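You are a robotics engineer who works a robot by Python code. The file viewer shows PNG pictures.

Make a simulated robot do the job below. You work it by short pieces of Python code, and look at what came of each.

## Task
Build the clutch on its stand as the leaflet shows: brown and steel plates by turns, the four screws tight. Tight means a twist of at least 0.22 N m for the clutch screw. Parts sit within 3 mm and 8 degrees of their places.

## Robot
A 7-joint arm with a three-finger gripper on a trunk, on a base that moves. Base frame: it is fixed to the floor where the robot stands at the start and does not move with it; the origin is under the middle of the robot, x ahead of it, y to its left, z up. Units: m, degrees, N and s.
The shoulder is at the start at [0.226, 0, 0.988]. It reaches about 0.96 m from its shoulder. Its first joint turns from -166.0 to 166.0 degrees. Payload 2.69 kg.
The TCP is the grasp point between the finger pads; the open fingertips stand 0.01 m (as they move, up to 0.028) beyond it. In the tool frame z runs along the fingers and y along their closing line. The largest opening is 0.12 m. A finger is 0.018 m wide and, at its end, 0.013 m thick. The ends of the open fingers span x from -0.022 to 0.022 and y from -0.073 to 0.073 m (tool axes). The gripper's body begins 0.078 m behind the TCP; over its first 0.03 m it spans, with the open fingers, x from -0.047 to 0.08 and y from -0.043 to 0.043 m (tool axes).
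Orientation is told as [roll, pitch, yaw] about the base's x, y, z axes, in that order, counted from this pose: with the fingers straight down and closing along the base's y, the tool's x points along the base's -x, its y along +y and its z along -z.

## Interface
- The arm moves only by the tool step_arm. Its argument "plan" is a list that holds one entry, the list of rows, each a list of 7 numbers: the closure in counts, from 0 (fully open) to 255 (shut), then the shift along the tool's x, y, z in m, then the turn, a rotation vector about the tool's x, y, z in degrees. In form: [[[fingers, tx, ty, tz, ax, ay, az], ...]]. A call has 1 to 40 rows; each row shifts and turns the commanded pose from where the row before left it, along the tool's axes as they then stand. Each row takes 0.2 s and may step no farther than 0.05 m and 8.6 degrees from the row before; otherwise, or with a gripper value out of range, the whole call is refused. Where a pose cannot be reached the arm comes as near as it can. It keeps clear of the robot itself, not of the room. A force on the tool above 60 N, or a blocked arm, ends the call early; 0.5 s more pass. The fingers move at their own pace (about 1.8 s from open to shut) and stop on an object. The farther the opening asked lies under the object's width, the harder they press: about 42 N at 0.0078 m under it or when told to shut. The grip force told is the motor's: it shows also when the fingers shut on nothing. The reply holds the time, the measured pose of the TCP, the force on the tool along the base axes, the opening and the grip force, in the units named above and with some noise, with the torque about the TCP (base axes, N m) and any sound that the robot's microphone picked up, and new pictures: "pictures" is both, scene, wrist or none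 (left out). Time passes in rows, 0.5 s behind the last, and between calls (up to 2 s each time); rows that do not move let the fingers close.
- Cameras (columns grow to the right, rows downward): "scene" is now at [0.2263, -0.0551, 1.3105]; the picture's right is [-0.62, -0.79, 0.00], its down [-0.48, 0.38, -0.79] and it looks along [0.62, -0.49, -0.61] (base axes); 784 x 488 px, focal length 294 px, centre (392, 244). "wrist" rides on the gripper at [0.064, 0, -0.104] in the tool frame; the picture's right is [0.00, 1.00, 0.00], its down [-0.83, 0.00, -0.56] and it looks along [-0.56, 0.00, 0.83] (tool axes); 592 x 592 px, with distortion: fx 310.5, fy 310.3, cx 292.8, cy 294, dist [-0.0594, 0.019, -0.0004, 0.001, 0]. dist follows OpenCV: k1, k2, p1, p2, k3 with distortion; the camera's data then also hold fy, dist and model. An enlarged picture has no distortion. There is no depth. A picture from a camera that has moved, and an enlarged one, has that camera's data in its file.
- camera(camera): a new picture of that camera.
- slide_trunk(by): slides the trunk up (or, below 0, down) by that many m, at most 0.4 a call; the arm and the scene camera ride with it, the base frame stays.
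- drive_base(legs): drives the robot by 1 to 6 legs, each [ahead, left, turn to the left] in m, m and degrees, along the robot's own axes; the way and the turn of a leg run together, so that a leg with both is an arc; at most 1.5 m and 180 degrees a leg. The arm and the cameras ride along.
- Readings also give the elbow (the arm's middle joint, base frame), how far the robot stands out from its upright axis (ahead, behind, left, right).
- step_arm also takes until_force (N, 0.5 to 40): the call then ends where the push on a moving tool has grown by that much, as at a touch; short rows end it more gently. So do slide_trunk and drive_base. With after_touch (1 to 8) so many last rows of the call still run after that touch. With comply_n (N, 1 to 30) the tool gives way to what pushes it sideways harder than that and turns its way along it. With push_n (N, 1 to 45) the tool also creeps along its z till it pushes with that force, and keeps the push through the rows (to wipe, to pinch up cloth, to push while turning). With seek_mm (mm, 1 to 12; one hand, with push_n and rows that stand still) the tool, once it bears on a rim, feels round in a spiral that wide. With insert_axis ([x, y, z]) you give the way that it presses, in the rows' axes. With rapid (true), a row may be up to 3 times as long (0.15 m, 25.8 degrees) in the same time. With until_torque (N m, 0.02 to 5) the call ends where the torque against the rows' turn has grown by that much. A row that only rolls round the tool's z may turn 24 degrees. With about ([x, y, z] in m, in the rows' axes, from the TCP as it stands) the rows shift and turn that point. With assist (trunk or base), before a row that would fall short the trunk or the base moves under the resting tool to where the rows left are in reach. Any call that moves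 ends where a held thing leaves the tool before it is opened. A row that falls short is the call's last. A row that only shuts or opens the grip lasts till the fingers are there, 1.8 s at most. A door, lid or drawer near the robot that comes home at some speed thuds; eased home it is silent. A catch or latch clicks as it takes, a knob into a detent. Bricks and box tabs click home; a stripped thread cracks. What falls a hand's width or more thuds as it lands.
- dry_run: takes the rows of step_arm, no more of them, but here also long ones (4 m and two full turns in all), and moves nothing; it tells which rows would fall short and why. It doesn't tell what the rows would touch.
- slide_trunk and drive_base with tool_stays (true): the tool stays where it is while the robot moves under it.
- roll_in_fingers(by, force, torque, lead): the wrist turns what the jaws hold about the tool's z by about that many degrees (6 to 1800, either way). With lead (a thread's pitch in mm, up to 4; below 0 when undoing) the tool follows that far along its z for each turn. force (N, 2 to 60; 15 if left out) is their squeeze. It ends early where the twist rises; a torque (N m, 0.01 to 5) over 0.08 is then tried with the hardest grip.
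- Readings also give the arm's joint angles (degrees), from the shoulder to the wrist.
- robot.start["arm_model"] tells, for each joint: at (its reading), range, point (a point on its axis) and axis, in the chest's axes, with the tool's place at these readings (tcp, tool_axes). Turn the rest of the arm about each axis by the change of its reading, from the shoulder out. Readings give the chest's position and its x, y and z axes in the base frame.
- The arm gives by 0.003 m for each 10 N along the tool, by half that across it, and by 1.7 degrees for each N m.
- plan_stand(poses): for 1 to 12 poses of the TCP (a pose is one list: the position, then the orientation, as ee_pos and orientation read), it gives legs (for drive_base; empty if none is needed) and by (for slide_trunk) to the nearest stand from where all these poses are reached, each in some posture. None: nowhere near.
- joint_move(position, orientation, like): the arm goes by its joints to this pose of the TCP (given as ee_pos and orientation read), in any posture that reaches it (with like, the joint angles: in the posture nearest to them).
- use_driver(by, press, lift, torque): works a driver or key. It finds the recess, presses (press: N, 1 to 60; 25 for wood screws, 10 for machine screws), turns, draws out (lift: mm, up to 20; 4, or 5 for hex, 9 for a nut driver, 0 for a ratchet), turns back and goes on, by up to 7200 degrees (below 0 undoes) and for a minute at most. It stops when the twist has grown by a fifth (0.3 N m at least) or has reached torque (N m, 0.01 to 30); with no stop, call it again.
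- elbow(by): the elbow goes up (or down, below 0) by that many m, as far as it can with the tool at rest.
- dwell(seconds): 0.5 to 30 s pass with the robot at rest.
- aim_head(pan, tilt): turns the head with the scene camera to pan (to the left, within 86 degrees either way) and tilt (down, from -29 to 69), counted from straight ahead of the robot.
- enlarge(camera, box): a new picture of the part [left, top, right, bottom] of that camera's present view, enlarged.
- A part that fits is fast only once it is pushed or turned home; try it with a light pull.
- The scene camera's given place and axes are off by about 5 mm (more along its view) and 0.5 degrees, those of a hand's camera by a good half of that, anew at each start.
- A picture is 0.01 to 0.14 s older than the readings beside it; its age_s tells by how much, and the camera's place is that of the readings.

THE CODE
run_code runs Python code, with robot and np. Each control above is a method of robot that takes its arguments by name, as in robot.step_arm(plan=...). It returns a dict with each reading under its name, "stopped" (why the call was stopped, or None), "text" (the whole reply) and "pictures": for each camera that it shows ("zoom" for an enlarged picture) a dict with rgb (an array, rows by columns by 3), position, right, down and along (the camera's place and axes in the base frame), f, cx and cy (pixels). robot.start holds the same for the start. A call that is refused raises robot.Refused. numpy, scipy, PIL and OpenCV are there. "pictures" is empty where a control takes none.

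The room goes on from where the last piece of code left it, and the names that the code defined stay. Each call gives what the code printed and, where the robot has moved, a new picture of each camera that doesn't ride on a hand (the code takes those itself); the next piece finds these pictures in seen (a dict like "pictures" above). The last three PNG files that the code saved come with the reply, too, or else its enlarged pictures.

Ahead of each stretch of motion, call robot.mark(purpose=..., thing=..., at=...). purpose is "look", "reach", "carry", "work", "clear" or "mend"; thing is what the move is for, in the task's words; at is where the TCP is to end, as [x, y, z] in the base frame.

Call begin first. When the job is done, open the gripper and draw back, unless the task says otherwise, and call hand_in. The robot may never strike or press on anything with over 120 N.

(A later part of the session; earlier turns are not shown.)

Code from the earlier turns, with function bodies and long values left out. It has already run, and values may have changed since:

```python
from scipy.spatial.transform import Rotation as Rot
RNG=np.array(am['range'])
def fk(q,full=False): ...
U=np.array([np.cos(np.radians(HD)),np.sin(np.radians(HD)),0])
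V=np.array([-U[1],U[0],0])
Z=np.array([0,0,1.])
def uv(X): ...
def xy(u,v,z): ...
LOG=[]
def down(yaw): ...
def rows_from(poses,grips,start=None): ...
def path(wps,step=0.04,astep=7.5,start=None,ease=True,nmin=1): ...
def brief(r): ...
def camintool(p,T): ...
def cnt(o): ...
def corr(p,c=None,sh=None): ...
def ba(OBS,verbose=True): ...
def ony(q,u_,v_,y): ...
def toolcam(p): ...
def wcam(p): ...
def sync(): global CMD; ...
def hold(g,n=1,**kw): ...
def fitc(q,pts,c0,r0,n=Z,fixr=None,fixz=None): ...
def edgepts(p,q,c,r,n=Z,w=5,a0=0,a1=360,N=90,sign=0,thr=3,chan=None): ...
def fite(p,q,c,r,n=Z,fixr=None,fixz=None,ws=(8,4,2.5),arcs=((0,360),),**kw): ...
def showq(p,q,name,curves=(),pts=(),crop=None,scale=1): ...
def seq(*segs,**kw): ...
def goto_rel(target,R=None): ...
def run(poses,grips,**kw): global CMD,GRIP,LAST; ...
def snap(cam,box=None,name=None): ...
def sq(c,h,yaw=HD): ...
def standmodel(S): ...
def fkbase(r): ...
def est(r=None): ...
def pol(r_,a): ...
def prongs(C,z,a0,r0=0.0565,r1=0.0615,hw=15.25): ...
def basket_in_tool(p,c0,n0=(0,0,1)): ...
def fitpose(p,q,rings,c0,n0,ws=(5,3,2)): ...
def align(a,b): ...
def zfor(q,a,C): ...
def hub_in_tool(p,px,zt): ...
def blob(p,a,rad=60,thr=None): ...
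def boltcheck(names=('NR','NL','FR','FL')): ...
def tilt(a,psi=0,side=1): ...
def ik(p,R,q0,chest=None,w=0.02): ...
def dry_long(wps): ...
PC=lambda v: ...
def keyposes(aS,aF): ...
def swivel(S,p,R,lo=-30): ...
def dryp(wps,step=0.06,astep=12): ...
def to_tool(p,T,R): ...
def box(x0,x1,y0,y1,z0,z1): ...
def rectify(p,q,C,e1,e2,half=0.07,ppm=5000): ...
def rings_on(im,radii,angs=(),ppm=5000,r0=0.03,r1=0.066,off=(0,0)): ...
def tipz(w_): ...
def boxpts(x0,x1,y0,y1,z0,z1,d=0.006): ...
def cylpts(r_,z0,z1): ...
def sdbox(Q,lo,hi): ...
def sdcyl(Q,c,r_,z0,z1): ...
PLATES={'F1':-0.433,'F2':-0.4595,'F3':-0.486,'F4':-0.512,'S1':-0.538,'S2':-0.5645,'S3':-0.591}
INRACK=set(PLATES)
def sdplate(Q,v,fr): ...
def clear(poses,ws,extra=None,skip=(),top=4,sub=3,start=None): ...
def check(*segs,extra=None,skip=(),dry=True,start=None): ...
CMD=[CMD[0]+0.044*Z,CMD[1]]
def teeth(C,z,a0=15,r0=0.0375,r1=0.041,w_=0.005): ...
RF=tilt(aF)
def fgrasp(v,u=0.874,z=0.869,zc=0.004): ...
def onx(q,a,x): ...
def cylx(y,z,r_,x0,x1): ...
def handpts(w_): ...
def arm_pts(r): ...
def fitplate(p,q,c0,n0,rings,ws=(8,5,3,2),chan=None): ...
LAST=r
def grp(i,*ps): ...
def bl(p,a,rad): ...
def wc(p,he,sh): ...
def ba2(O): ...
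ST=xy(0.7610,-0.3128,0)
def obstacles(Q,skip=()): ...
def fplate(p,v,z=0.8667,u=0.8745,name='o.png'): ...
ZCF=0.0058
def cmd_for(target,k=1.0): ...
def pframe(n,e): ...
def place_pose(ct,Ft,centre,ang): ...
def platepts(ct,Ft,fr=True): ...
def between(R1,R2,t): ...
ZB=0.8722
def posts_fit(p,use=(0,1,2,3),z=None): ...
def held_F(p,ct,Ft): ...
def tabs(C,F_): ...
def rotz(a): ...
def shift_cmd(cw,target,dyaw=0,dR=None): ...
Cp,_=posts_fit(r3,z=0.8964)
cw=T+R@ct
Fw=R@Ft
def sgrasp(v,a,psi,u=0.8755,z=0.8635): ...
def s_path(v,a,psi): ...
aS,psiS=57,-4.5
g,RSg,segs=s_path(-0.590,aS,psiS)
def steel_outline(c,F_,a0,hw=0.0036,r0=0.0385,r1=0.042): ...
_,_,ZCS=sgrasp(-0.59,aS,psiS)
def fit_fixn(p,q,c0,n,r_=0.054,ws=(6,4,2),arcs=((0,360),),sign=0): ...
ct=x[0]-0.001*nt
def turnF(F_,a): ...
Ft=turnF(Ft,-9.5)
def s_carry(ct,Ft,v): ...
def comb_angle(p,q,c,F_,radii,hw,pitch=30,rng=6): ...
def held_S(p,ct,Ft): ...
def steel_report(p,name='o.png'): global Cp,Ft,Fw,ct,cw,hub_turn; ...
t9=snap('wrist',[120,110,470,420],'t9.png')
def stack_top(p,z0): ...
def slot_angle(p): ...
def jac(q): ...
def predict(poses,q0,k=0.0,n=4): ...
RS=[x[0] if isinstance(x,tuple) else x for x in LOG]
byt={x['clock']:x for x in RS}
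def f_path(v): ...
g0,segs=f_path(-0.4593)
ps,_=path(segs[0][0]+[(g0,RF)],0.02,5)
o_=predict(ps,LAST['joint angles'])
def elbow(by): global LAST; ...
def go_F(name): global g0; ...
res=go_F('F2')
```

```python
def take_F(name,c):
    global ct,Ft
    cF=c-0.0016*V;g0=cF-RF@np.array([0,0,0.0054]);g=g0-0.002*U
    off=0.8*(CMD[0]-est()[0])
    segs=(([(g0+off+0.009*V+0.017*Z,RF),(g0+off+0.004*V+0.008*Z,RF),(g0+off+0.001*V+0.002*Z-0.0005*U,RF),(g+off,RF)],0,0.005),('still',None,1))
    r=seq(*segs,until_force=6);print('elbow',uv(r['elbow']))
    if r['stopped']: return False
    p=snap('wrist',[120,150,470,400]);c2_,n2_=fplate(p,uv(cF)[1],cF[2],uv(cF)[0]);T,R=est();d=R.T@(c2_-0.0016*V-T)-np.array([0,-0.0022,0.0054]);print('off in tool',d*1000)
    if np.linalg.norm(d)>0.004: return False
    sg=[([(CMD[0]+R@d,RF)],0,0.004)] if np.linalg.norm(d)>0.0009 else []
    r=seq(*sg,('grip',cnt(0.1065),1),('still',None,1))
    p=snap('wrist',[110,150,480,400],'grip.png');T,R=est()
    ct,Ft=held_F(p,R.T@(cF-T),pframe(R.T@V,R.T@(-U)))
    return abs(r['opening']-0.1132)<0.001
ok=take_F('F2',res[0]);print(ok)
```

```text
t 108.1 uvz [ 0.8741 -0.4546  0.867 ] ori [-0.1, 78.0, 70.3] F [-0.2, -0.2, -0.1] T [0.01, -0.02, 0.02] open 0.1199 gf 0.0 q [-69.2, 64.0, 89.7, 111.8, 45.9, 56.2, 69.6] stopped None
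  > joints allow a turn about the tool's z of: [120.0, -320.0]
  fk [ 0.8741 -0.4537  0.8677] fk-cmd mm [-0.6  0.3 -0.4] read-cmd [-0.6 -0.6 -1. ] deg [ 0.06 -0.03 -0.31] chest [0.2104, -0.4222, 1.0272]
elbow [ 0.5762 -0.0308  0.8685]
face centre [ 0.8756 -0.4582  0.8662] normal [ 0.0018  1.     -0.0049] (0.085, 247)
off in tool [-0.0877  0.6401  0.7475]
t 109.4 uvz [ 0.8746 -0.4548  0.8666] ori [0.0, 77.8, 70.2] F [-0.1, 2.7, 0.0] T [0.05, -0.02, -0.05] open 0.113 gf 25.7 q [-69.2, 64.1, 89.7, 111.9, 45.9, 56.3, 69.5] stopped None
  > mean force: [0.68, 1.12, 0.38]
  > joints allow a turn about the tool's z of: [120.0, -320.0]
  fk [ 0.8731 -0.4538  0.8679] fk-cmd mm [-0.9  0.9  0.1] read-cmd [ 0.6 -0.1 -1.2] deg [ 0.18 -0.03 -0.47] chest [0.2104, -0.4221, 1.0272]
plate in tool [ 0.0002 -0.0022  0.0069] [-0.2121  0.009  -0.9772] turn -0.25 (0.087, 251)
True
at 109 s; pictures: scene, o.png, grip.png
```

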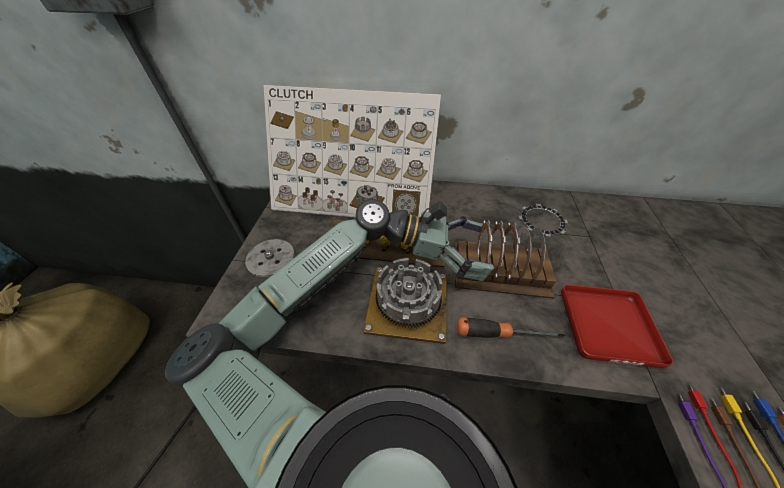

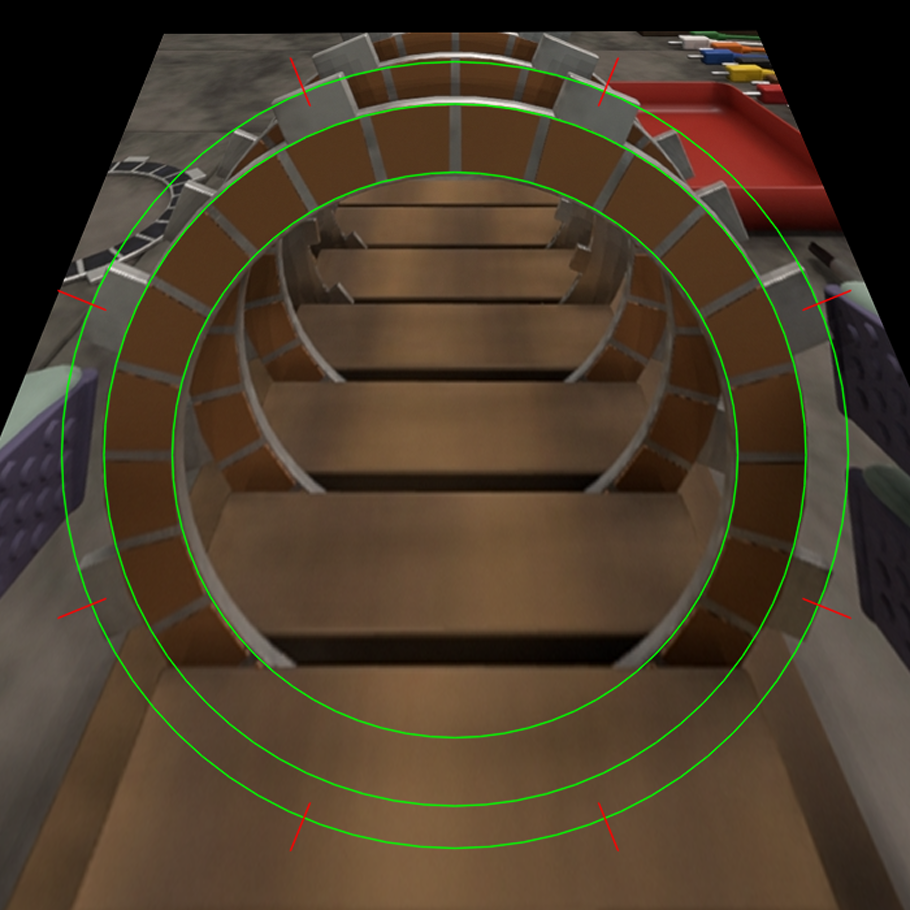

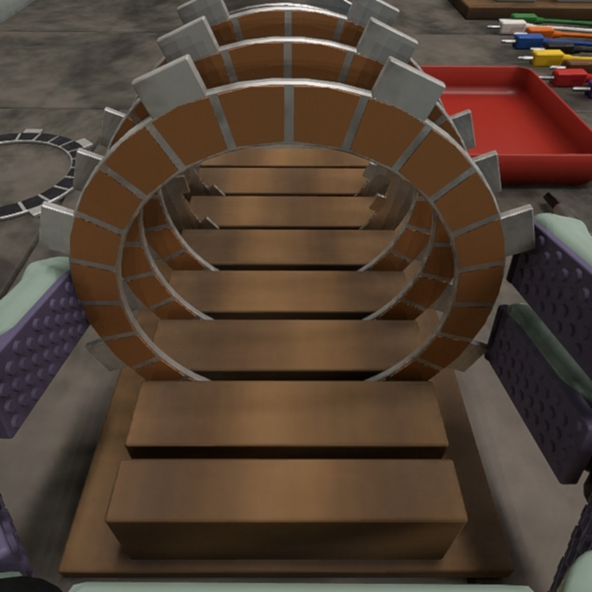

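```python
def F_report(p,name='o.png'):
    global ct,Ft,cw,Fw,Cp
    Cp,_=posts_fit(p,z=0.8968)
    ct,Ft=held_F(p,ct,Ft);T,R=p['read'];cw=T+R@ct;Fw=R@Ft
    ang=np.degrees(np.arctan2(*uv(Fw[:,0])[1::-1]))%360
    print('plate',uv(cw),'normal',uv(Fw[:,2]),'ang',round(ang,2),'| off mm',np.round(uv(Cp-cw)[:2]*1000,2),'turn needed',round(157.5+SLOT-ang,2))
    showq(p,wcam(p),name,prongs(Cp*np.array([1,1,0]),ZB,22.5+SLOT,0.057)+tabs(cw,Fw),scale=1.7)
    return 157.5+SLOT-ang
SLOT=-0.2
def carry_F(name):
    INRACK.discard(name);v=PLATES[name]
    Tp,Rp=place_pose(ct,Ft,ST+0.903*Z,157.5+SLOT+0.2);p0=CMD[0];o_=xy(0.0012,-0.001,0)
    lift=([(p0+0.036*Z,RF)],None,0.009)
    carry=([(p0+xy(-0.008,0.014,0.068),between(RF,Rp,0.15)),(xy(0.82,-0.37,0.952),between(RF,Rp,0.6)),(Tp+o_+xy(0.006,-0.004,0.018),Rp),(Tp+o_+0.008*Z,Rp)],None,0.025,7)
    fin=([(Tp+o_,Rp)],None,0.004)
    c_,_=check(carry,fin,extra=platepts(ct,Ft),start=(p0+0.036*Z,RF),dry=False)
    c2,ok=check(lift,carry,fin)
    if ok and c_>3:
        robot.mark(purpose='carry',thing='brown plate',at=list(Tp-0.019*Z))
        r=seq(lift,carry,fin,('still',None,1));print('elbow',uv(r['elbow']))
        return F_report(snap('wrist',[110,120,480,420]))
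dy=carry_F('F2')
```

```text
20 rows; clearance mm [(10.5, 'posts', 19), (12.1, 'block', 0), (17.7, 'F3', 0), (19.6, 'basket', 19)] 
26 rows; clearance mm [(7.6, 'basket', 0), (10.2, 'F3', 1), (11.9, 'board', 0), (12.3, 'block', 0)] every row is in reach
t 114.9 uvz [ 0.7596 -0.3131  0.9087] ori [0.1, -12.3, 48.3] F [-0.2, 0.6, -0.5] T [-0.01, -0.02, 0.02] open 0.113 gf 24.9 q [-65.0, 108.7, 75.4, 138.0, 74.5, 94.9, 40.2] stopped None
  > joints allow a turn about the tool's z of: [130.0, -110.0]
  fk [ 0.7593 -0.3118  0.9088] fk-cmd mm [-0.4  2.4 -1. ] read-cmd [-0.1  1.  -1.1] deg [-0.31 -0.14 -0.08] chest [0.2114, -0.4218, 1.0291]
elbow [ 0.6003 -0.0262  1.152 ]
posts centre [ 0.761  -0.3128  0.8968] turn -0.16 scale 0.9982 res [0.04 0.15 0.05 0.17]
plate in tool [-0.     -0.0022  0.0069] [-0.2049  0.009  -0.9787] turn -0.14 (0.103, 338)
plate [ 0.7619 -0.3115  0.9021] normal [-0.0082 -0.0035  1.    ] ang 157.26 | off mm [-0.96 -1.33] turn needed 0.04
at 115 s; pictures: scene, o.png
```

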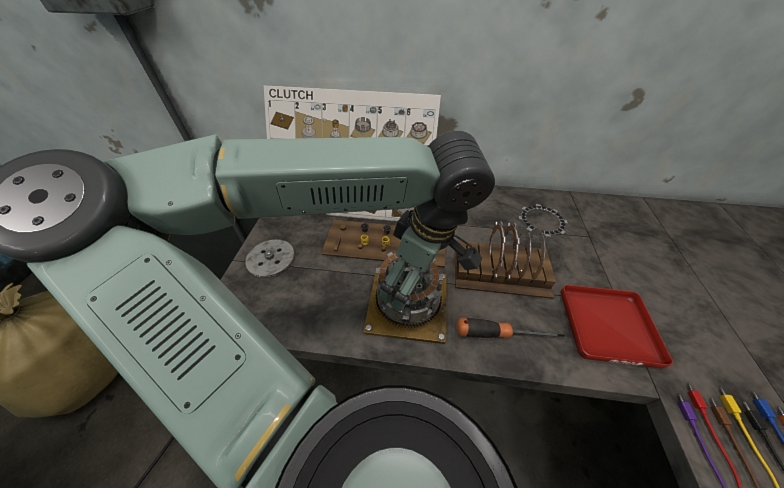

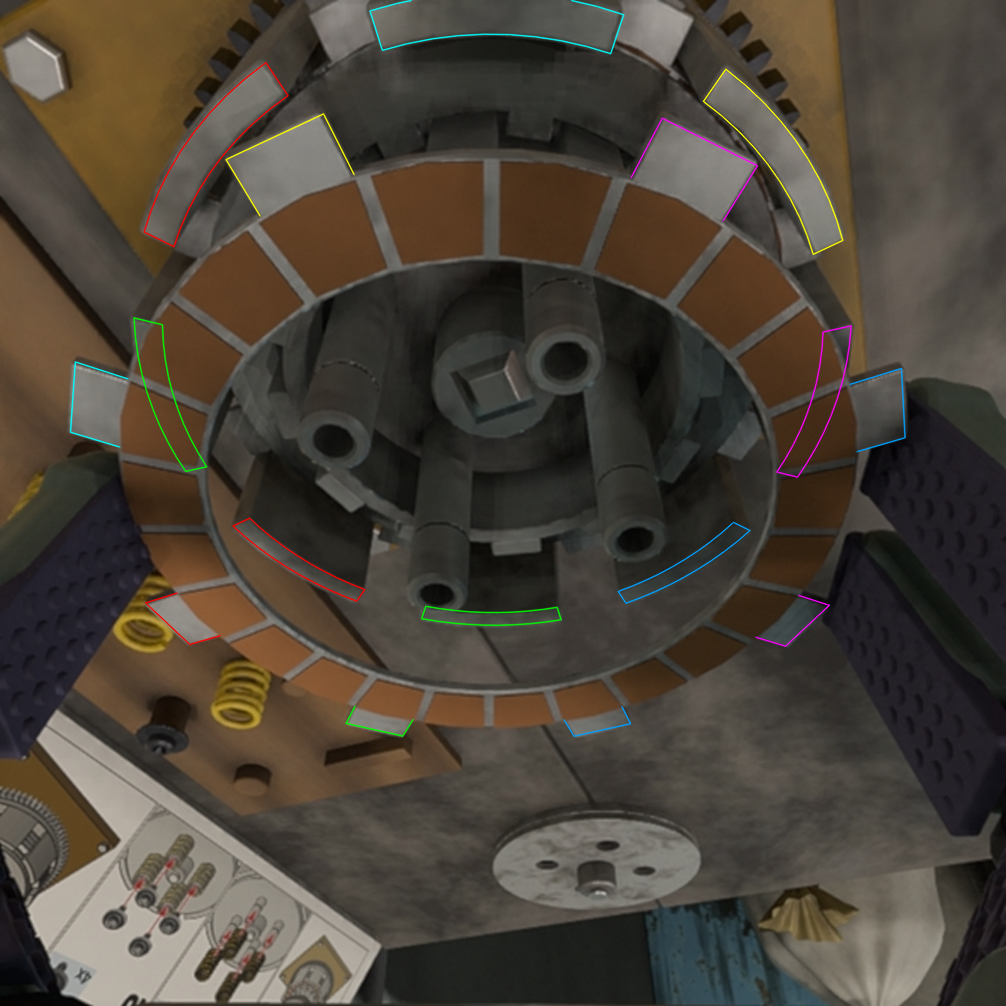

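```python
def lower_and_drop(report,dy,ztcp,tol,box):
    T,R=est();dz=ztcp-T[2]
    c,Rc=shift_cmd(cw,np.array([Cp[0],Cp[1],cw[2]]),dy)
    r=seq(([(c+0.5*dz*Z,Rc)],None,0.005),([(c+dz*Z,Rc)],None,0.0025),('still',None,1),until_force=2.5)
    dy=report(snap('wrist',box))
    for _ in range(2):
        if np.linalg.norm((Cp-cw)[:2])<tol and abs(dy)<0.8: break
        c,Rc=shift_cmd(cw,np.array([Cp[0],Cp[1],cw[2]+(0.0007 if r['stopped'] else 0)]),dy)
        r=seq(([(c,Rc)],None,0.004),('still',None,1));dy=report(snap('wrist',box))
    if np.linalg.norm((Cp-cw)[:2])<tol*1.3 and abs(dy)<1:
        seq(('grip',0,1),('still',None,1));p=snap('wrist',box,'after.png');snap('scene',[345,235,476,335],'after_s.png');return p
p=lower_and_drop(F_report,dy,0.8915,0.0009,[110,120,480,420])
```

```text
t 117.1 uvz [ 0.7596 -0.3155  0.8899] ori [0.2, -12.3, 48.3] F [-0.3, -0.2, -0.7] T [-0.03, -0.01, -0.01] open 0.113 gf 25.1 q [-64.0, 108.0, 78.2, 139.0, 76.9, 93.5, 38.8] stopped None
  > joints allow a turn about the tool's z of: [130.0, -210.0]
  fk [ 0.7588 -0.3153  0.8918] fk-cmd mm [ 0.   0.3 -0.7] read-cmd [ 0.8  0.  -2.6] deg [-0.32 -0.18 -0.21] chest [0.2114, -0.4218, 1.0291]
posts centre [ 0.7611 -0.3131  0.8968] turn -0.19 scale 0.9981 res [0.09 0.15 0.07 0.16]
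plate in tool [ 0.     -0.0022  0.0068] [-0.205   0.009  -0.9787] turn 0.03 (0.106, 338)
plate [ 0.7615 -0.3148  0.8849] normal [-0.0078 -0.0037  1.    ] ang 157.24 | off mm [-0.43  1.7 ] turn needed 0.06
t 117.6 uvz [ 0.7588 -0.3144  0.8919] ori [0.1, -12.3, 48.3] F [-0.1, -0.6, 0.4] T [0.01, 0.01, 0.02] open 0.113 gf 25.3 q [-64.5, 108.0, 77.9, 139.0, 76.8, 93.6, 39.2] stopped None
  > joints allow a turn about the tool's z of: [130.0, -210.0]
  fk [ 0.7589 -0.313   0.8934] fk-cmd mm [0.5 0.8 0.8] read-cmd [ 0.4 -0.6 -0.6] deg [-0.36 -0.24 -0.22] chest [0.2113, -0.4217, 1.0291]
posts centre [ 0.7615 -0.3127  0.8968] turn -0.21 scale 1.0034 res [0.14 0.17 0.11 0.17]
plate in tool [ 0.     -0.0022  0.0068] [-0.2052  0.0084 -0.9787] turn 0.02 (0.104, 342)
plate [ 0.7614 -0.3127  0.8865] normal [-0.0086 -0.0033  1.    ] ang 157.29 | off mm [0.04 0.  ] turn needed 0.01
t 118.4 uvz [ 0.7589 -0.3145  0.8919] ori [0.1, -12.3, 48.3] F [0.5, -0.5, 0.0] T [0.0, 0.04, 0.0] open 0.12 gf 0.1 q [-64.5, 108.0, 77.9, 139.1, 76.9, 93.6, 39.2] stopped None
  > mean force: [0.41, 0.26, -0.13]
  > joints allow a turn about the tool's z of: [130.0, -210.0]
  fk [ 0.7587 -0.313   0.8932] fk-cmd mm [0.4 0.8 0.7] read-cmd [ 0.5 -0.6 -0.6] deg [-0.32 -0.33 -0.33] chest [0.2113, -0.4218, 1.0291]
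at 118 s; pictures: scene, o.png, after.png, after_s.png
```

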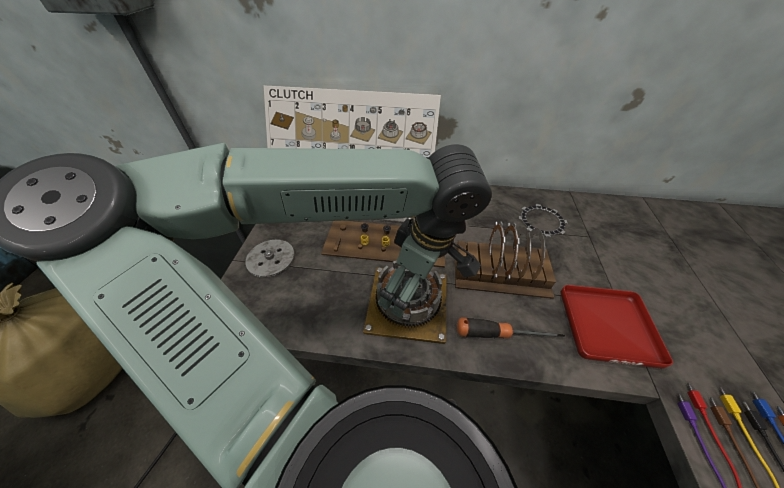

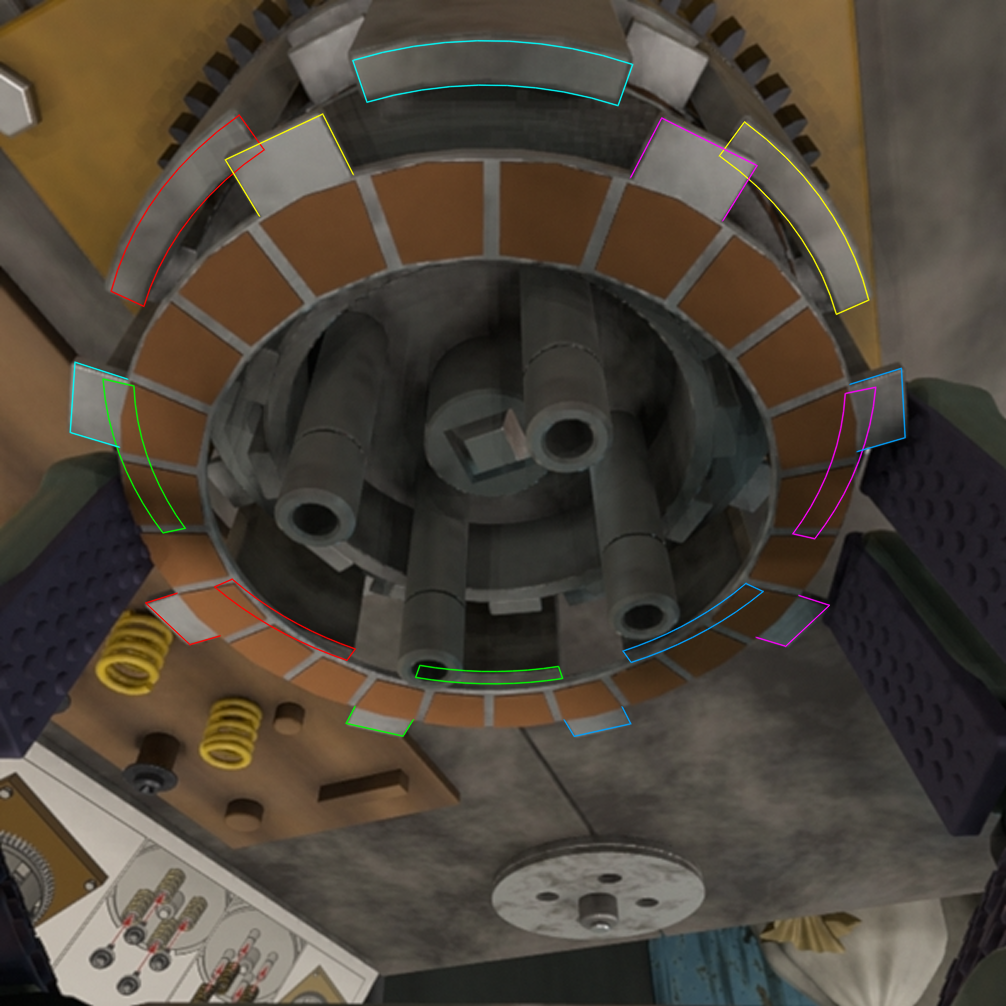

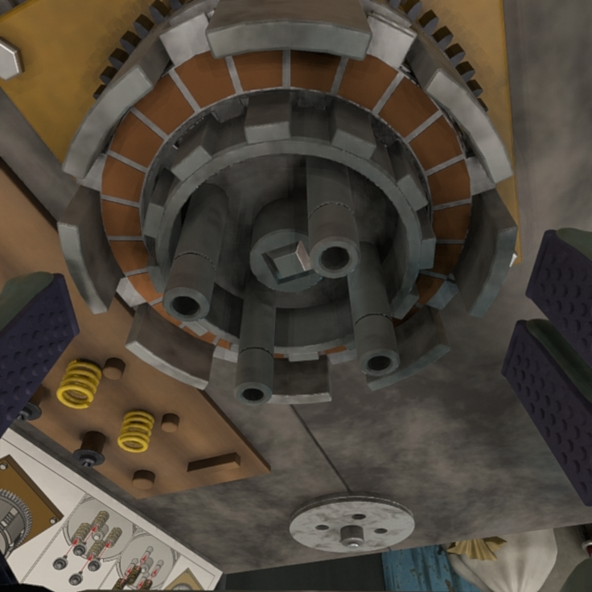

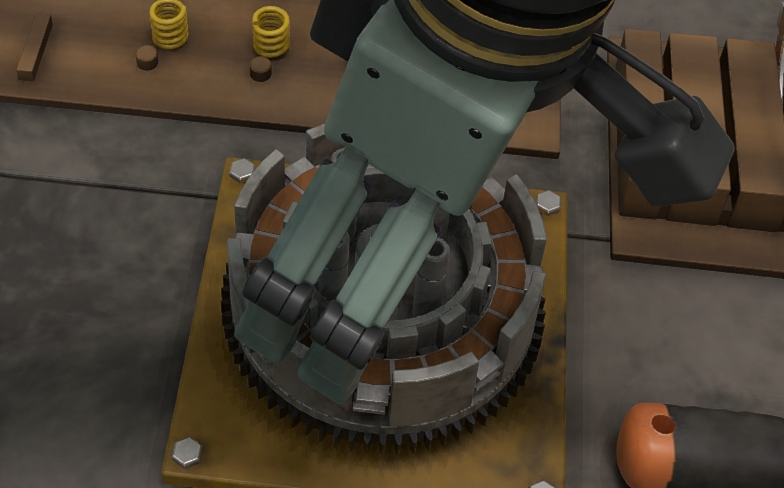

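```python
def top_F(p,z0):
    q=wcam(p);f=fitplate(p,q,ST+z0*Z,Z,[(0.054,0,[(0,360)],-1),(0.0435,0,[(0,360)],1)],ws=(9,6,3,2),chan=[1,-0.2,-0.8]);print('top brown',uv(f[0]),uv(f[1]),f[2:])
top_F(p,0.857)
NOM=xy(-0.0006,0.0008,0)
def shift_cmd(cw,target,dyaw=0,dR=None,k=0.4):
    T,R=est();dR=rotz(dyaw) if dR is None else dR
    Tn=target+dR@(T-cw);off=T-CMD[0];o2=k*off+(1-k)*NOM;o2[2]=off[2]
    return Tn-o2,dR@CMD[1]
def go_S(name):
    global RSg
    v=PLATES[name]-0.001
    g,RSg,segs=s_path(v,aS,psiS);c_,ok=check(*segs)
    if ok and c_>4:
        robot.mark(purpose='reach',thing='steel plate',at=list(g))
        seq(*segs,('still',None,1));print('elbow',uv(LAST['elbow']))
        p=snap('wrist',[160,120,420,380]);q=wcam(p)
        x=fit_fixn(p,q,xy(0.8775,v-0.002,0.861),-V,ws=(10,6,3,2));F_=turnF(pframe(-V,-U),-9.5)
        d=comb_angle(p,q,x[0],F_,(0.0393,0.040,0.0407,0.0413),0.0036,rng=14);print('steel',uv(x[0]),x[1:],'teeth turn',d)
        showq(p,q,'o.png',steel_outline(x[0],F_,d),scale=1.5);return x[0],turnF(F_,d)
res=go_S('S2')
```

```text
top brown [ 0.7614 -0.3145  0.8579] [-0.0025 -0.0031  1.    ] (0.077, 214)
24 rows; clearance mm [(13.3, 'basket', 0), (15.8, 'S2', 23), (21.9, 'block', 23), (26.5, 'posts', 0)] every row is in reach
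t 123.5 uvz [ 0.8731 -0.5946  0.8799] ori [-8.5, -56.4, 77.6] F [0.2, -0.4, 0.4] T [0.03, 0.0, -0.01] open 0.12 gf 0.1 q [27.1, 115.4, 137.3, 70.1, 64.3, 115.0, 15.6] stopped None
  > joints allow a turn about the tool's z of: [150.0, -190.0]
  fk [ 0.8727 -0.5927  0.8822] fk-cmd mm [-1.3  2.3  0.9] read-cmd [-1.   0.3 -1.4] deg [-0.21 -0.03 -0.14] chest [0.2113, -0.4218, 1.0291]
elbow [ 0.7296 -0.49    1.1597]
steel [ 0.8772 -0.5668  0.8617] (0.071, 125) teeth turn -4.973799150320701e-14
at 124 s; pictures: scene, o.png
```

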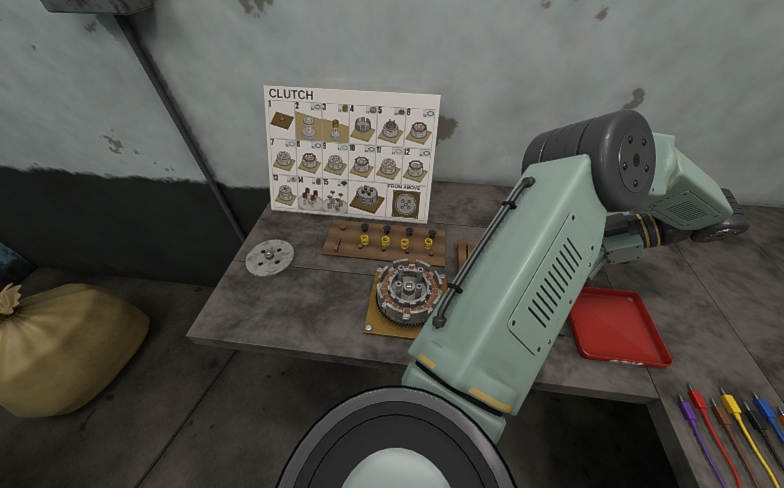

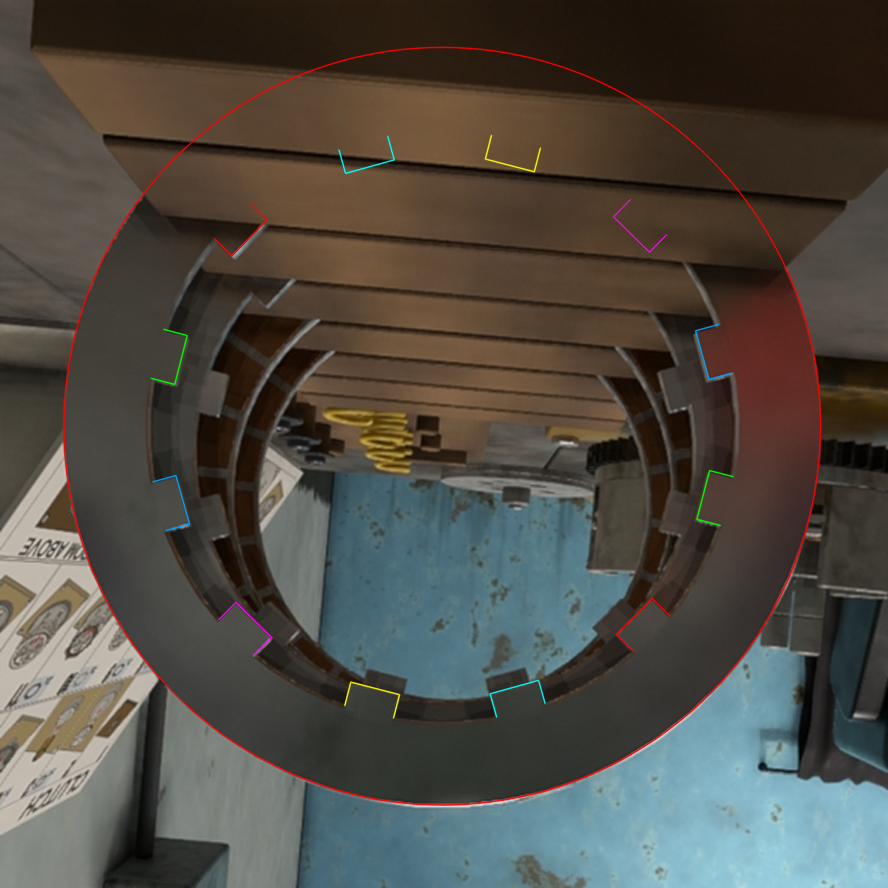

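```python
def take_S(name,cS,Fs):
    global ct,Ft
    g=cS+0.001*V-ZCS*RSg[:,2];off=0.5*(est()[0]-CMD[0])+0.5*xy(-0.0014,0.0003,0.0005);c=g-off
    segs=(([(c-0.010*RSg[:,2],RSg),(c,RSg)],0,0.005),)
    c_,ok=check(*segs,skip=(name,))
    if not ok: return False
    r=seq(*segs,('still',None,1),until_force=5)
    if r['stopped']: return False
    p=snap('wrist',[120,110,470,420]);T,R=est();x=fit_fixn(p,wcam(p),cS,-V);d=R.T@(x[0]+0.001*V-T)-np.array([0,0,ZCS]);print('off in tool',d*1000,x[1:])
    if np.linalg.norm(d)>0.004: return False
    sg=[([(CMD[0]+R@d,RSg)],0,0.004)] if np.linalg.norm(d)>0.0013 else []
    r=seq(*sg,('grip',cnt(0.1015),1),('still',None,1))
    p=snap('wrist',[120,110,470,420]);T,R=est()
    ct,Ft=held_S(p,R.T@(x[0]+0.001*V-T),R.T@Fs)
    showq(p,toolcam(p),'grip.png',steel_outline(ct+0.001*Ft[:,2],Ft,0),scale=1.3)
    return abs(r['opening']-0.1084)<0.0012 and 0.007<ct[2]<0.0106
def carry_S(name,v):
    INRACK.discard(name)
    Tp,Rp,segs,_=s_carry(ct,Ft,v);c2,ok=check(*segs)
    if ok and c2>0:
        robot.mark(purpose='carry',thing='steel plate',at=list(Tp-0.019*Z))
        r=seq(*segs,('still',None,1));print('elbow',uv(r['elbow']))
        return steel_report(snap('wrist',[120,110,470,420]))
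ok=take_S('S2',*res);print(ok)
if ok: dy=carry_S('S2',uv(res[0])[1]+0.001)
```

```text
7 rows; clearance mm [(9.3, 'block', 6), (16.0, 'S1', 6), (30.0, 'tray', 6), (30.2, 'rackbase', 6)] every row is in reach
t 125.4 uvz [ 0.8778 -0.5728  0.865 ] ori [-8.5, -56.5, 77.6] F [0.1, -0.3, 0.7] T [-0.01, -0.02, -0.02] open 0.12 gf 0.0 q [23.3, 114.4, 134.8, 73.6, 67.0, 114.1, 13.8] stopped None
  > joints allow a turn about the tool's z of: [150.0, -190.0]
  fk [ 0.8783 -0.5736  0.8645] fk-cmd mm [ 0.2  0.7 -1.5] read-cmd [-0.3  1.5 -0.9] deg [-0.24 -0.17 -0.2 ] chest [0.2115, -0.4225, 1.0259]
off in tool [-0.163   0.3524 -0.6296] (0.084, 127)
t 126.6 uvz [ 0.8777 -0.5729  0.8651] ori [-8.6, -56.4, 77.6] F [-0.3, -0.3, 0.8] T [-0.03, -0.03, 0.02] open 0.1084 gf 31.4 q [23.3, 114.4, 134.8, 73.6, 66.9, 114.0, 13.8] stopped None
  > mean force: [-0.25, 0.27, 0.11]
  > joints allow a turn about the tool's z of: [150.0, -190.0]
  fk [ 0.8781 -0.5738  0.864 ] fk-cmd mm [-0.1  0.5 -1.9] read-cmd [-0.5  1.4 -0.8] deg [-0.33 -0.06 -0.17] chest [0.2115, -0.4225, 1.0259]
steel in tool [-0.0003 -0.      0.0086] (0.066, 123) turn 0.3
True
25 rows; clearance mm [(6.3, 'block', 0), (8.8, 'posts', 24), (13.9, 'F4', 11), (14.3, 'S1', 10)] 
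31 rows; clearance mm [(0.6, 'block', 0), (9.8, 'S1', 0), (15.7, 'basket', 30), (17.4, 'posts', 25)] every row is in reach
31 rows; clearance mm [(0.6, 'block', 0), (9.8, 'S1', 0), (15.7, 'basket', 30), (17.4, 'posts', 25)] every row is in reach
t 133.2 uvz [ 0.7622 -0.3093  0.9114] ori [-0.4, 33.4, 84.1] F [-0.1, 0.6, -0.5] T [0.03, -0.02, -0.02] open 0.1084 gf 32.1 q [-86.3, 76.2, 68.5, 136.4, 68.4, 85.1, 27.2] stopped None
  > joints allow a turn about the tool's z of: [150.0, -180.0]
  fk [ 0.7619 -0.31    0.9103] fk-cmd mm [ 0.8 -0.5 -3.1] read-cmd [ 1.1  0.2 -2. ] deg [-0.03 -0.14 -0.24] chest [0.2115, -0.4225, 1.0264]
elbow [0.4789 0.0271 0.9534]
posts centre [ 0.7615 -0.3132  0.8964] turn -0.28 scale 0.9908 res [0.45 0.22 0.07 0.69]
steel in tool [-0.0006 -0.      0.0085] (0.063, 174) turn -0.1
plate [ 0.763 -0.314  0.903] normal [-0.0025  0.0002  1.    ] ang 179.64 | off mm [-1.42  0.76] turn needed 0.08
at 133 s; pictures: scene, grip.png, o.png
```

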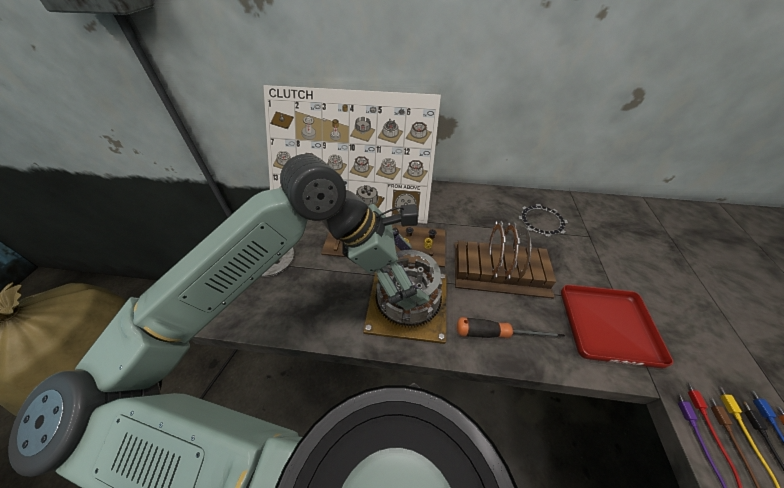

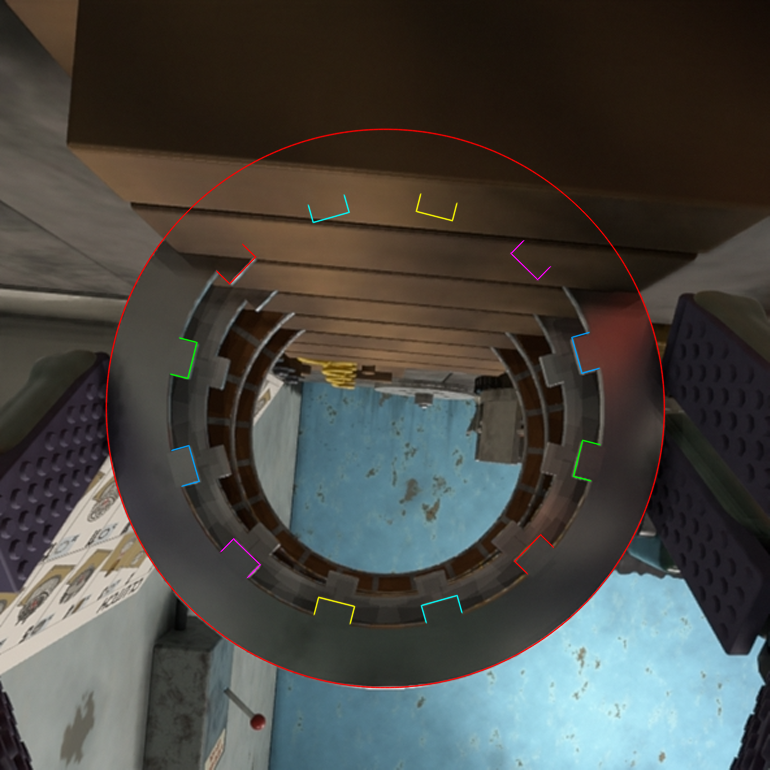

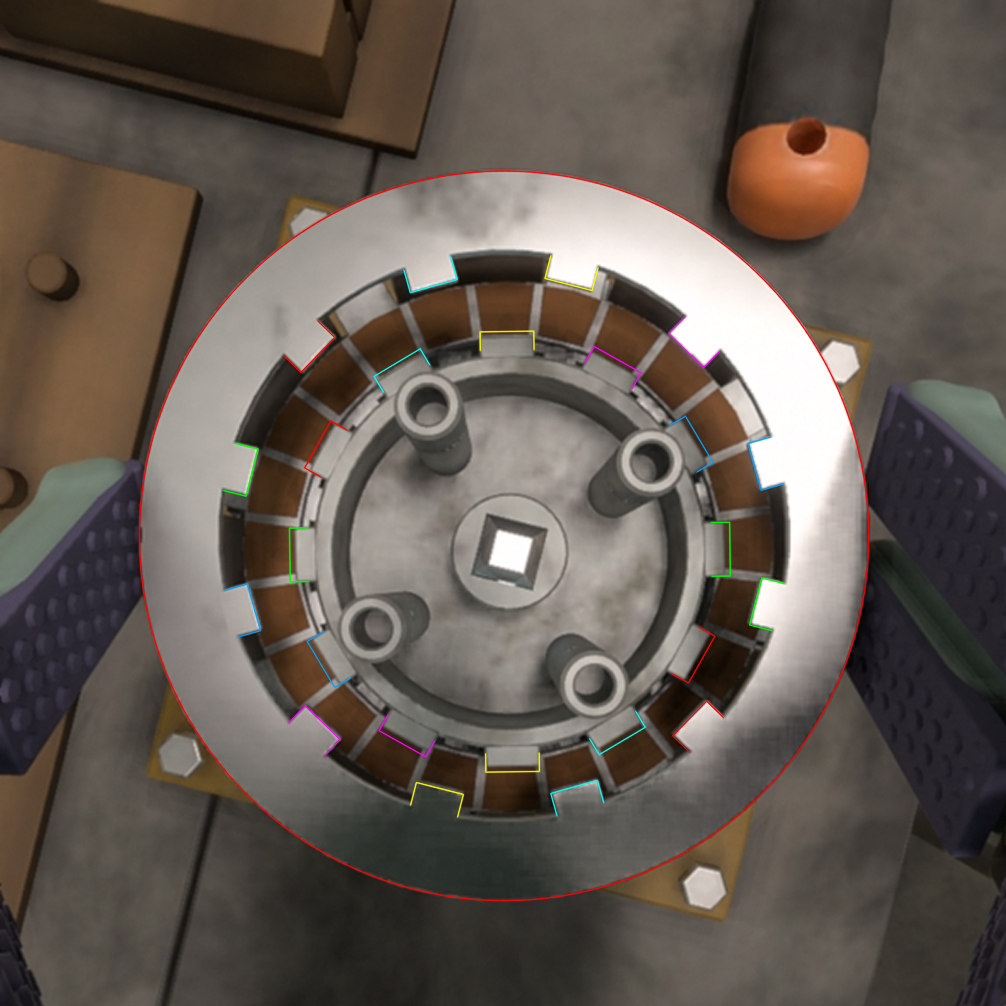

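```python
def steel_report(p,name='o.png'):
    global ct,Ft,cw,Fw,Cp,hub_turn
    q=wcam(p);x=fite(p,q,ST+0.871*Z,0.0342,fixz=0.871,ws=(8,5,3,2),sign=1,thr=1.5);Cp=x[0][:3].copy()
    hub_turn=comb_angle(p,q,Cp,turnF(pframe(Z,U),15),(0.0385,0.0392,0.040),0.005,rng=3)
    print('hub ring',uv(Cp),round(x[0][3],4),x[1:],'turn',round(hub_turn,2))
    ct,Ft=held_S(p,ct,Ft);T,R=p['read'];cw=T+R@ct;Fw=R@Ft
    ang=np.degrees(np.arctan2(*uv(Fw[:,0])[1::-1]))%360
    print('plate',uv(cw),'normal',uv(Fw[:,2]),'ang',round(ang,2),'| off mm',np.round(uv(Cp-cw)[:2]*1000,2),'turn needed',round(180+hub_turn-ang,2))
    showq(p,q,name,steel_outline(cw+0.001*Z,Fw,0)+teeth(Cp*np.array([1,1,0]),0.871,15+hub_turn),scale=1.5)
    return 180+hub_turn-ang
dy=steel_report(snap('wrist',[120,110,470,420]))
p=lower_and_drop(steel_report,dy,0.8948,0.00055,[120,110,470,420])
if p is not None: stack_top(p,0.860);print('slots',slot_angle(p))
```

```text
hub ring [ 0.7616 -0.3133  0.871 ] 0.0332 (0.077, 80) turn -0.2
steel in tool [-0.0006 -0.      0.0085] (0.066, 176) turn -0.0
plate [ 0.763 -0.314  0.903] normal [-0.0025  0.0002  1.    ] ang 179.64 | off mm [-1.36  0.68] turn needed 0.16
t 135.4 uvz [ 0.7615 -0.308   0.8964] ori [-0.4, 33.4, 84.3] F [0.9, 0.6, -0.6] T [0.02, -0.01, -0.04] open 0.1084 gf 31.0 q [-87.3, 74.8, 70.8, 137.0, 70.5, 84.7, 28.2] stopped None
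  > joints allow a turn about the tool's z of: [150.0, -190.0]
  fk [ 0.7616 -0.3091  0.8954] fk-cmd mm [ 1.   0.5 -2.4] read-cmd [ 0.9  1.5 -1.3] deg [-0.04 -0.17 -0.39] chest [0.2116, -0.4225, 1.0264]
hub ring [ 0.7613 -0.3132  0.871 ] 0.0332 (0.067, 78) turn -0.1
steel in tool [-0.0006 -0.      0.0085] (0.064, 174) turn -0.0
plate [ 0.7626 -0.3129  0.8881] normal [-0.0028  0.0002  1.    ] ang 179.73 | off mm [-1.28 -0.21] turn needed 0.17
t 135.9 uvz [ 0.7613 -0.308   0.8965] ori [-0.4, 33.4, 84.3] F [0.0, 0.6, -1.1] T [-0.02, -0.01, 0.04] open 0.1084 gf 31.5 q [-87.3, 74.8, 70.8, 137.0, 70.5, 84.7, 28.2] stopped None
  > joints allow a turn about the tool's z of: [150.0, -190.0]
  fk [ 0.7615 -0.3091  0.8954] fk-cmd mm [ 1.3  0.8 -2.3] read-cmd [ 1.1  1.9 -1.2] deg [-0.04 -0.17 -0.56] chest [0.2115, -0.4225, 1.0264]
hub ring [ 0.7614 -0.3132  0.871 ] 0.0332 (0.065, 76) turn -0.1
steel in tool [-0.0006 -0.      0.0085] (0.061, 174) turn -0.0
plate [ 0.7625 -0.3129  0.8882] normal [-0.0029  0.0002  1.    ] ang 179.73 | off mm [-1.13 -0.24] turn needed 0.17
t 136.4 uvz [ 0.7594 -0.3102  0.8938] ori [-0.5, 33.4, 84.6] F [0.5, 0.9, -1.0] T [-0.03, 0.02, 0.0] open 0.1084 gf 31.5 q [-87.5, 74.7, 71.0, 137.2, 70.9, 84.4, 27.7] stopped None
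  > joints allow a turn about the tool's z of: [150.0, -190.0]
  fk [ 0.762  -0.3091  0.8944] fk-cmd mm [ 1.8  0.9 -3.4] read-cmd [-0.8 -0.2 -3.9] deg [-0.12 -0.17 -0.11] chest [0.2115, -0.4225, 1.0264]
hub ring [ 0.7615 -0.3135  0.871 ] 0.0331 (0.066, 79) turn -0.2
steel in tool [-0.0006 -0.      0.0085] (0.064, 179) turn -0.0
plate [ 0.7627 -0.3133  0.8868] normal [-0.0038  0.0008  1.    ] ang 180.24 | off mm [-1.25 -0.15] turn needed -0.44
at 136 s; pictures: scene, o.png
```

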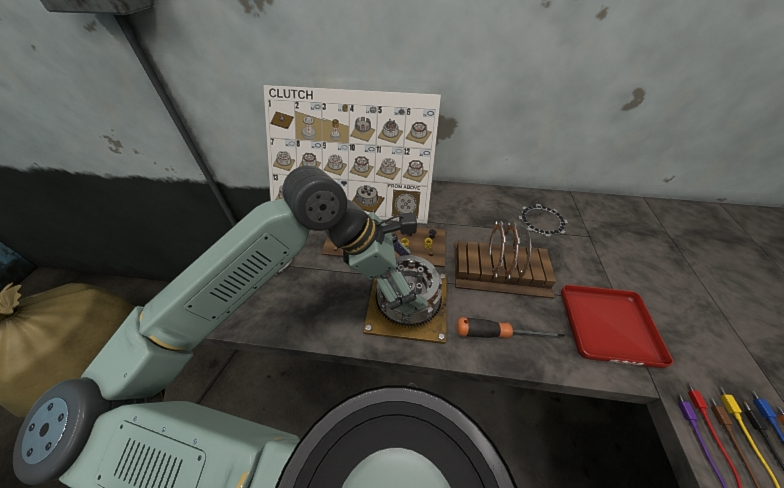

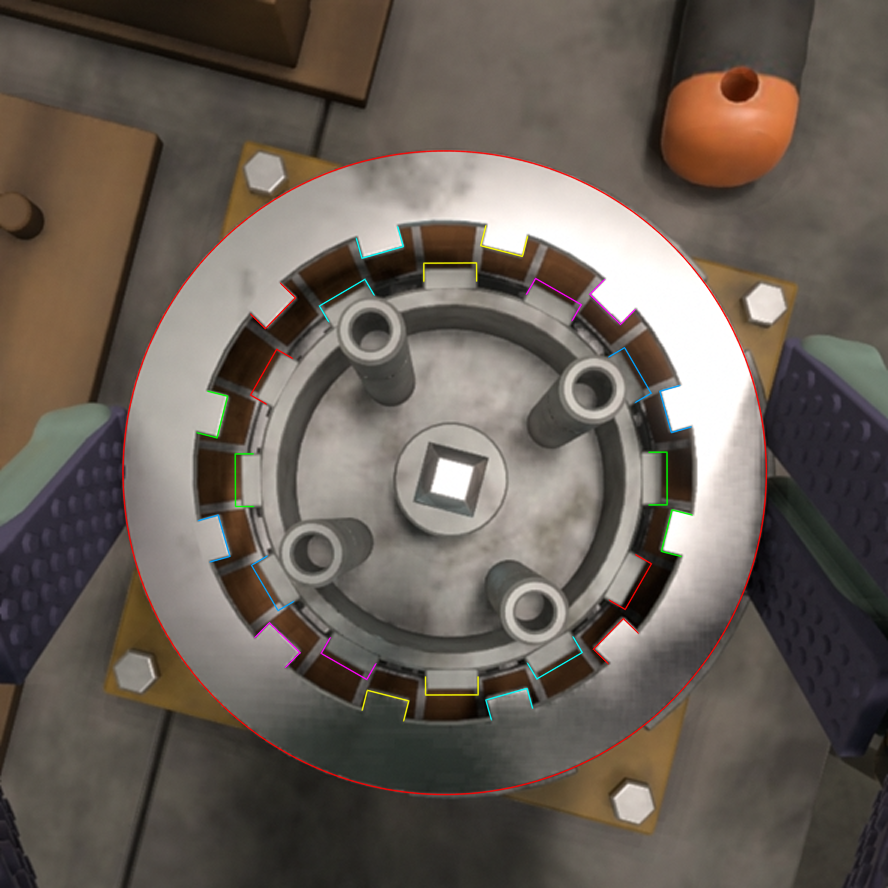

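```python
def fine_and_drop(report,dy,tol,box):
    for _ in range(3):
        if np.linalg.norm((Cp-cw)[:2])<tol and abs(dy)<0.8: break
        c,Rc=shift_cmd(cw,np.array([Cp[0],Cp[1],cw[2]]),dy if abs(dy)>0.6 else 0,k=1)
        r=seq(([(c,Rc)],None,0.004),('still',None,1));dy=report(snap('wrist',box))
    if np.linalg.norm((Cp-cw)[:2])<tol*1.3 and abs(dy)<1:
        seq(('grip',0,1),('still',None,1));p=snap('wrist',box,'after.png');snap('scene',[345,235,476,335],'after_s.png');return p
def lower_and_drop(report,dy,ztcp,tol,box):
    T,R=est();dz=ztcp-T[2]
    c,Rc=shift_cmd(cw,np.array([Cp[0],Cp[1],cw[2]]),dy,k=0.8)
    r=seq(([(c+0.5*dz*Z,Rc)],None,0.005),([(c+dz*Z,Rc)],None,0.0025),('still',None,1),until_force=2.5)
    return fine_and_drop(report,report(snap('wrist',box)),tol,box)
p=fine_and_drop(steel_report,-0.44,0.00055,[120,110,470,420])
if p is not None: stack_top(p,0.860);print('slots',slot_angle(p))
```

```text
t 136.9 uvz [ 0.7594 -0.3099  0.8955] ori [-0.5, 33.4, 84.6] F [-0.9, -0.2, -0.4] T [0.0, -0.03, 0.02] open 0.1084 gf 31.3 q [-87.6, 74.7, 71.0, 137.4, 70.9, 84.4, 27.7] stopped None
  > joints allow a turn about the tool's z of: [150.0, -190.0]
  fk [ 0.7609 -0.3094  0.8942] fk-cmd mm [ 2.   0.8 -3.5] read-cmd [ 0.5  0.3 -2.2] deg [-0.08 -0.24 -0.2 ] chest [0.2115, -0.4225, 1.0264]
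hub ring [ 0.7617 -0.3135  0.871 ] 0.0332 (0.061, 77) turn -0.2
steel in tool [-0.0006 -0.      0.0086] (0.068, 173) turn -0.0
plate [ 0.7618 -0.3136  0.8869] normal [-0.0043  0.0002  1.    ] ang 180.19 | off mm [-0.13  0.12] turn needed -0.39
t 137.7 uvz [ 0.7592 -0.3099  0.8955] ori [-0.5, 33.4, 84.6] F [-0.5, 0.7, -0.3] T [0.04, 0.0, -0.01] open 0.12 gf 0.1 q [-87.7, 74.7, 71.0, 137.5, 70.9, 84.4, 27.7] stopped None
  > mean force: [0.29, -0.17, -0.1]
  > joints allow a turn about the tool's z of: [150.0, -190.0]
  fk [ 0.7604 -0.3093  0.8942] fk-cmd mm [ 1.5  0.9 -3.6] read-cmd [ 0.3  0.3 -2.2] deg [-0.06 -0.28 -0.19] chest [0.2115, -0.4225, 1.0264]
top plate [ 0.7619 -0.3141  0.8567] (0.08, 177)
slots -0.9000000000000394
at 138 s; pictures: scene, o.png, after.png, after_s.png
```

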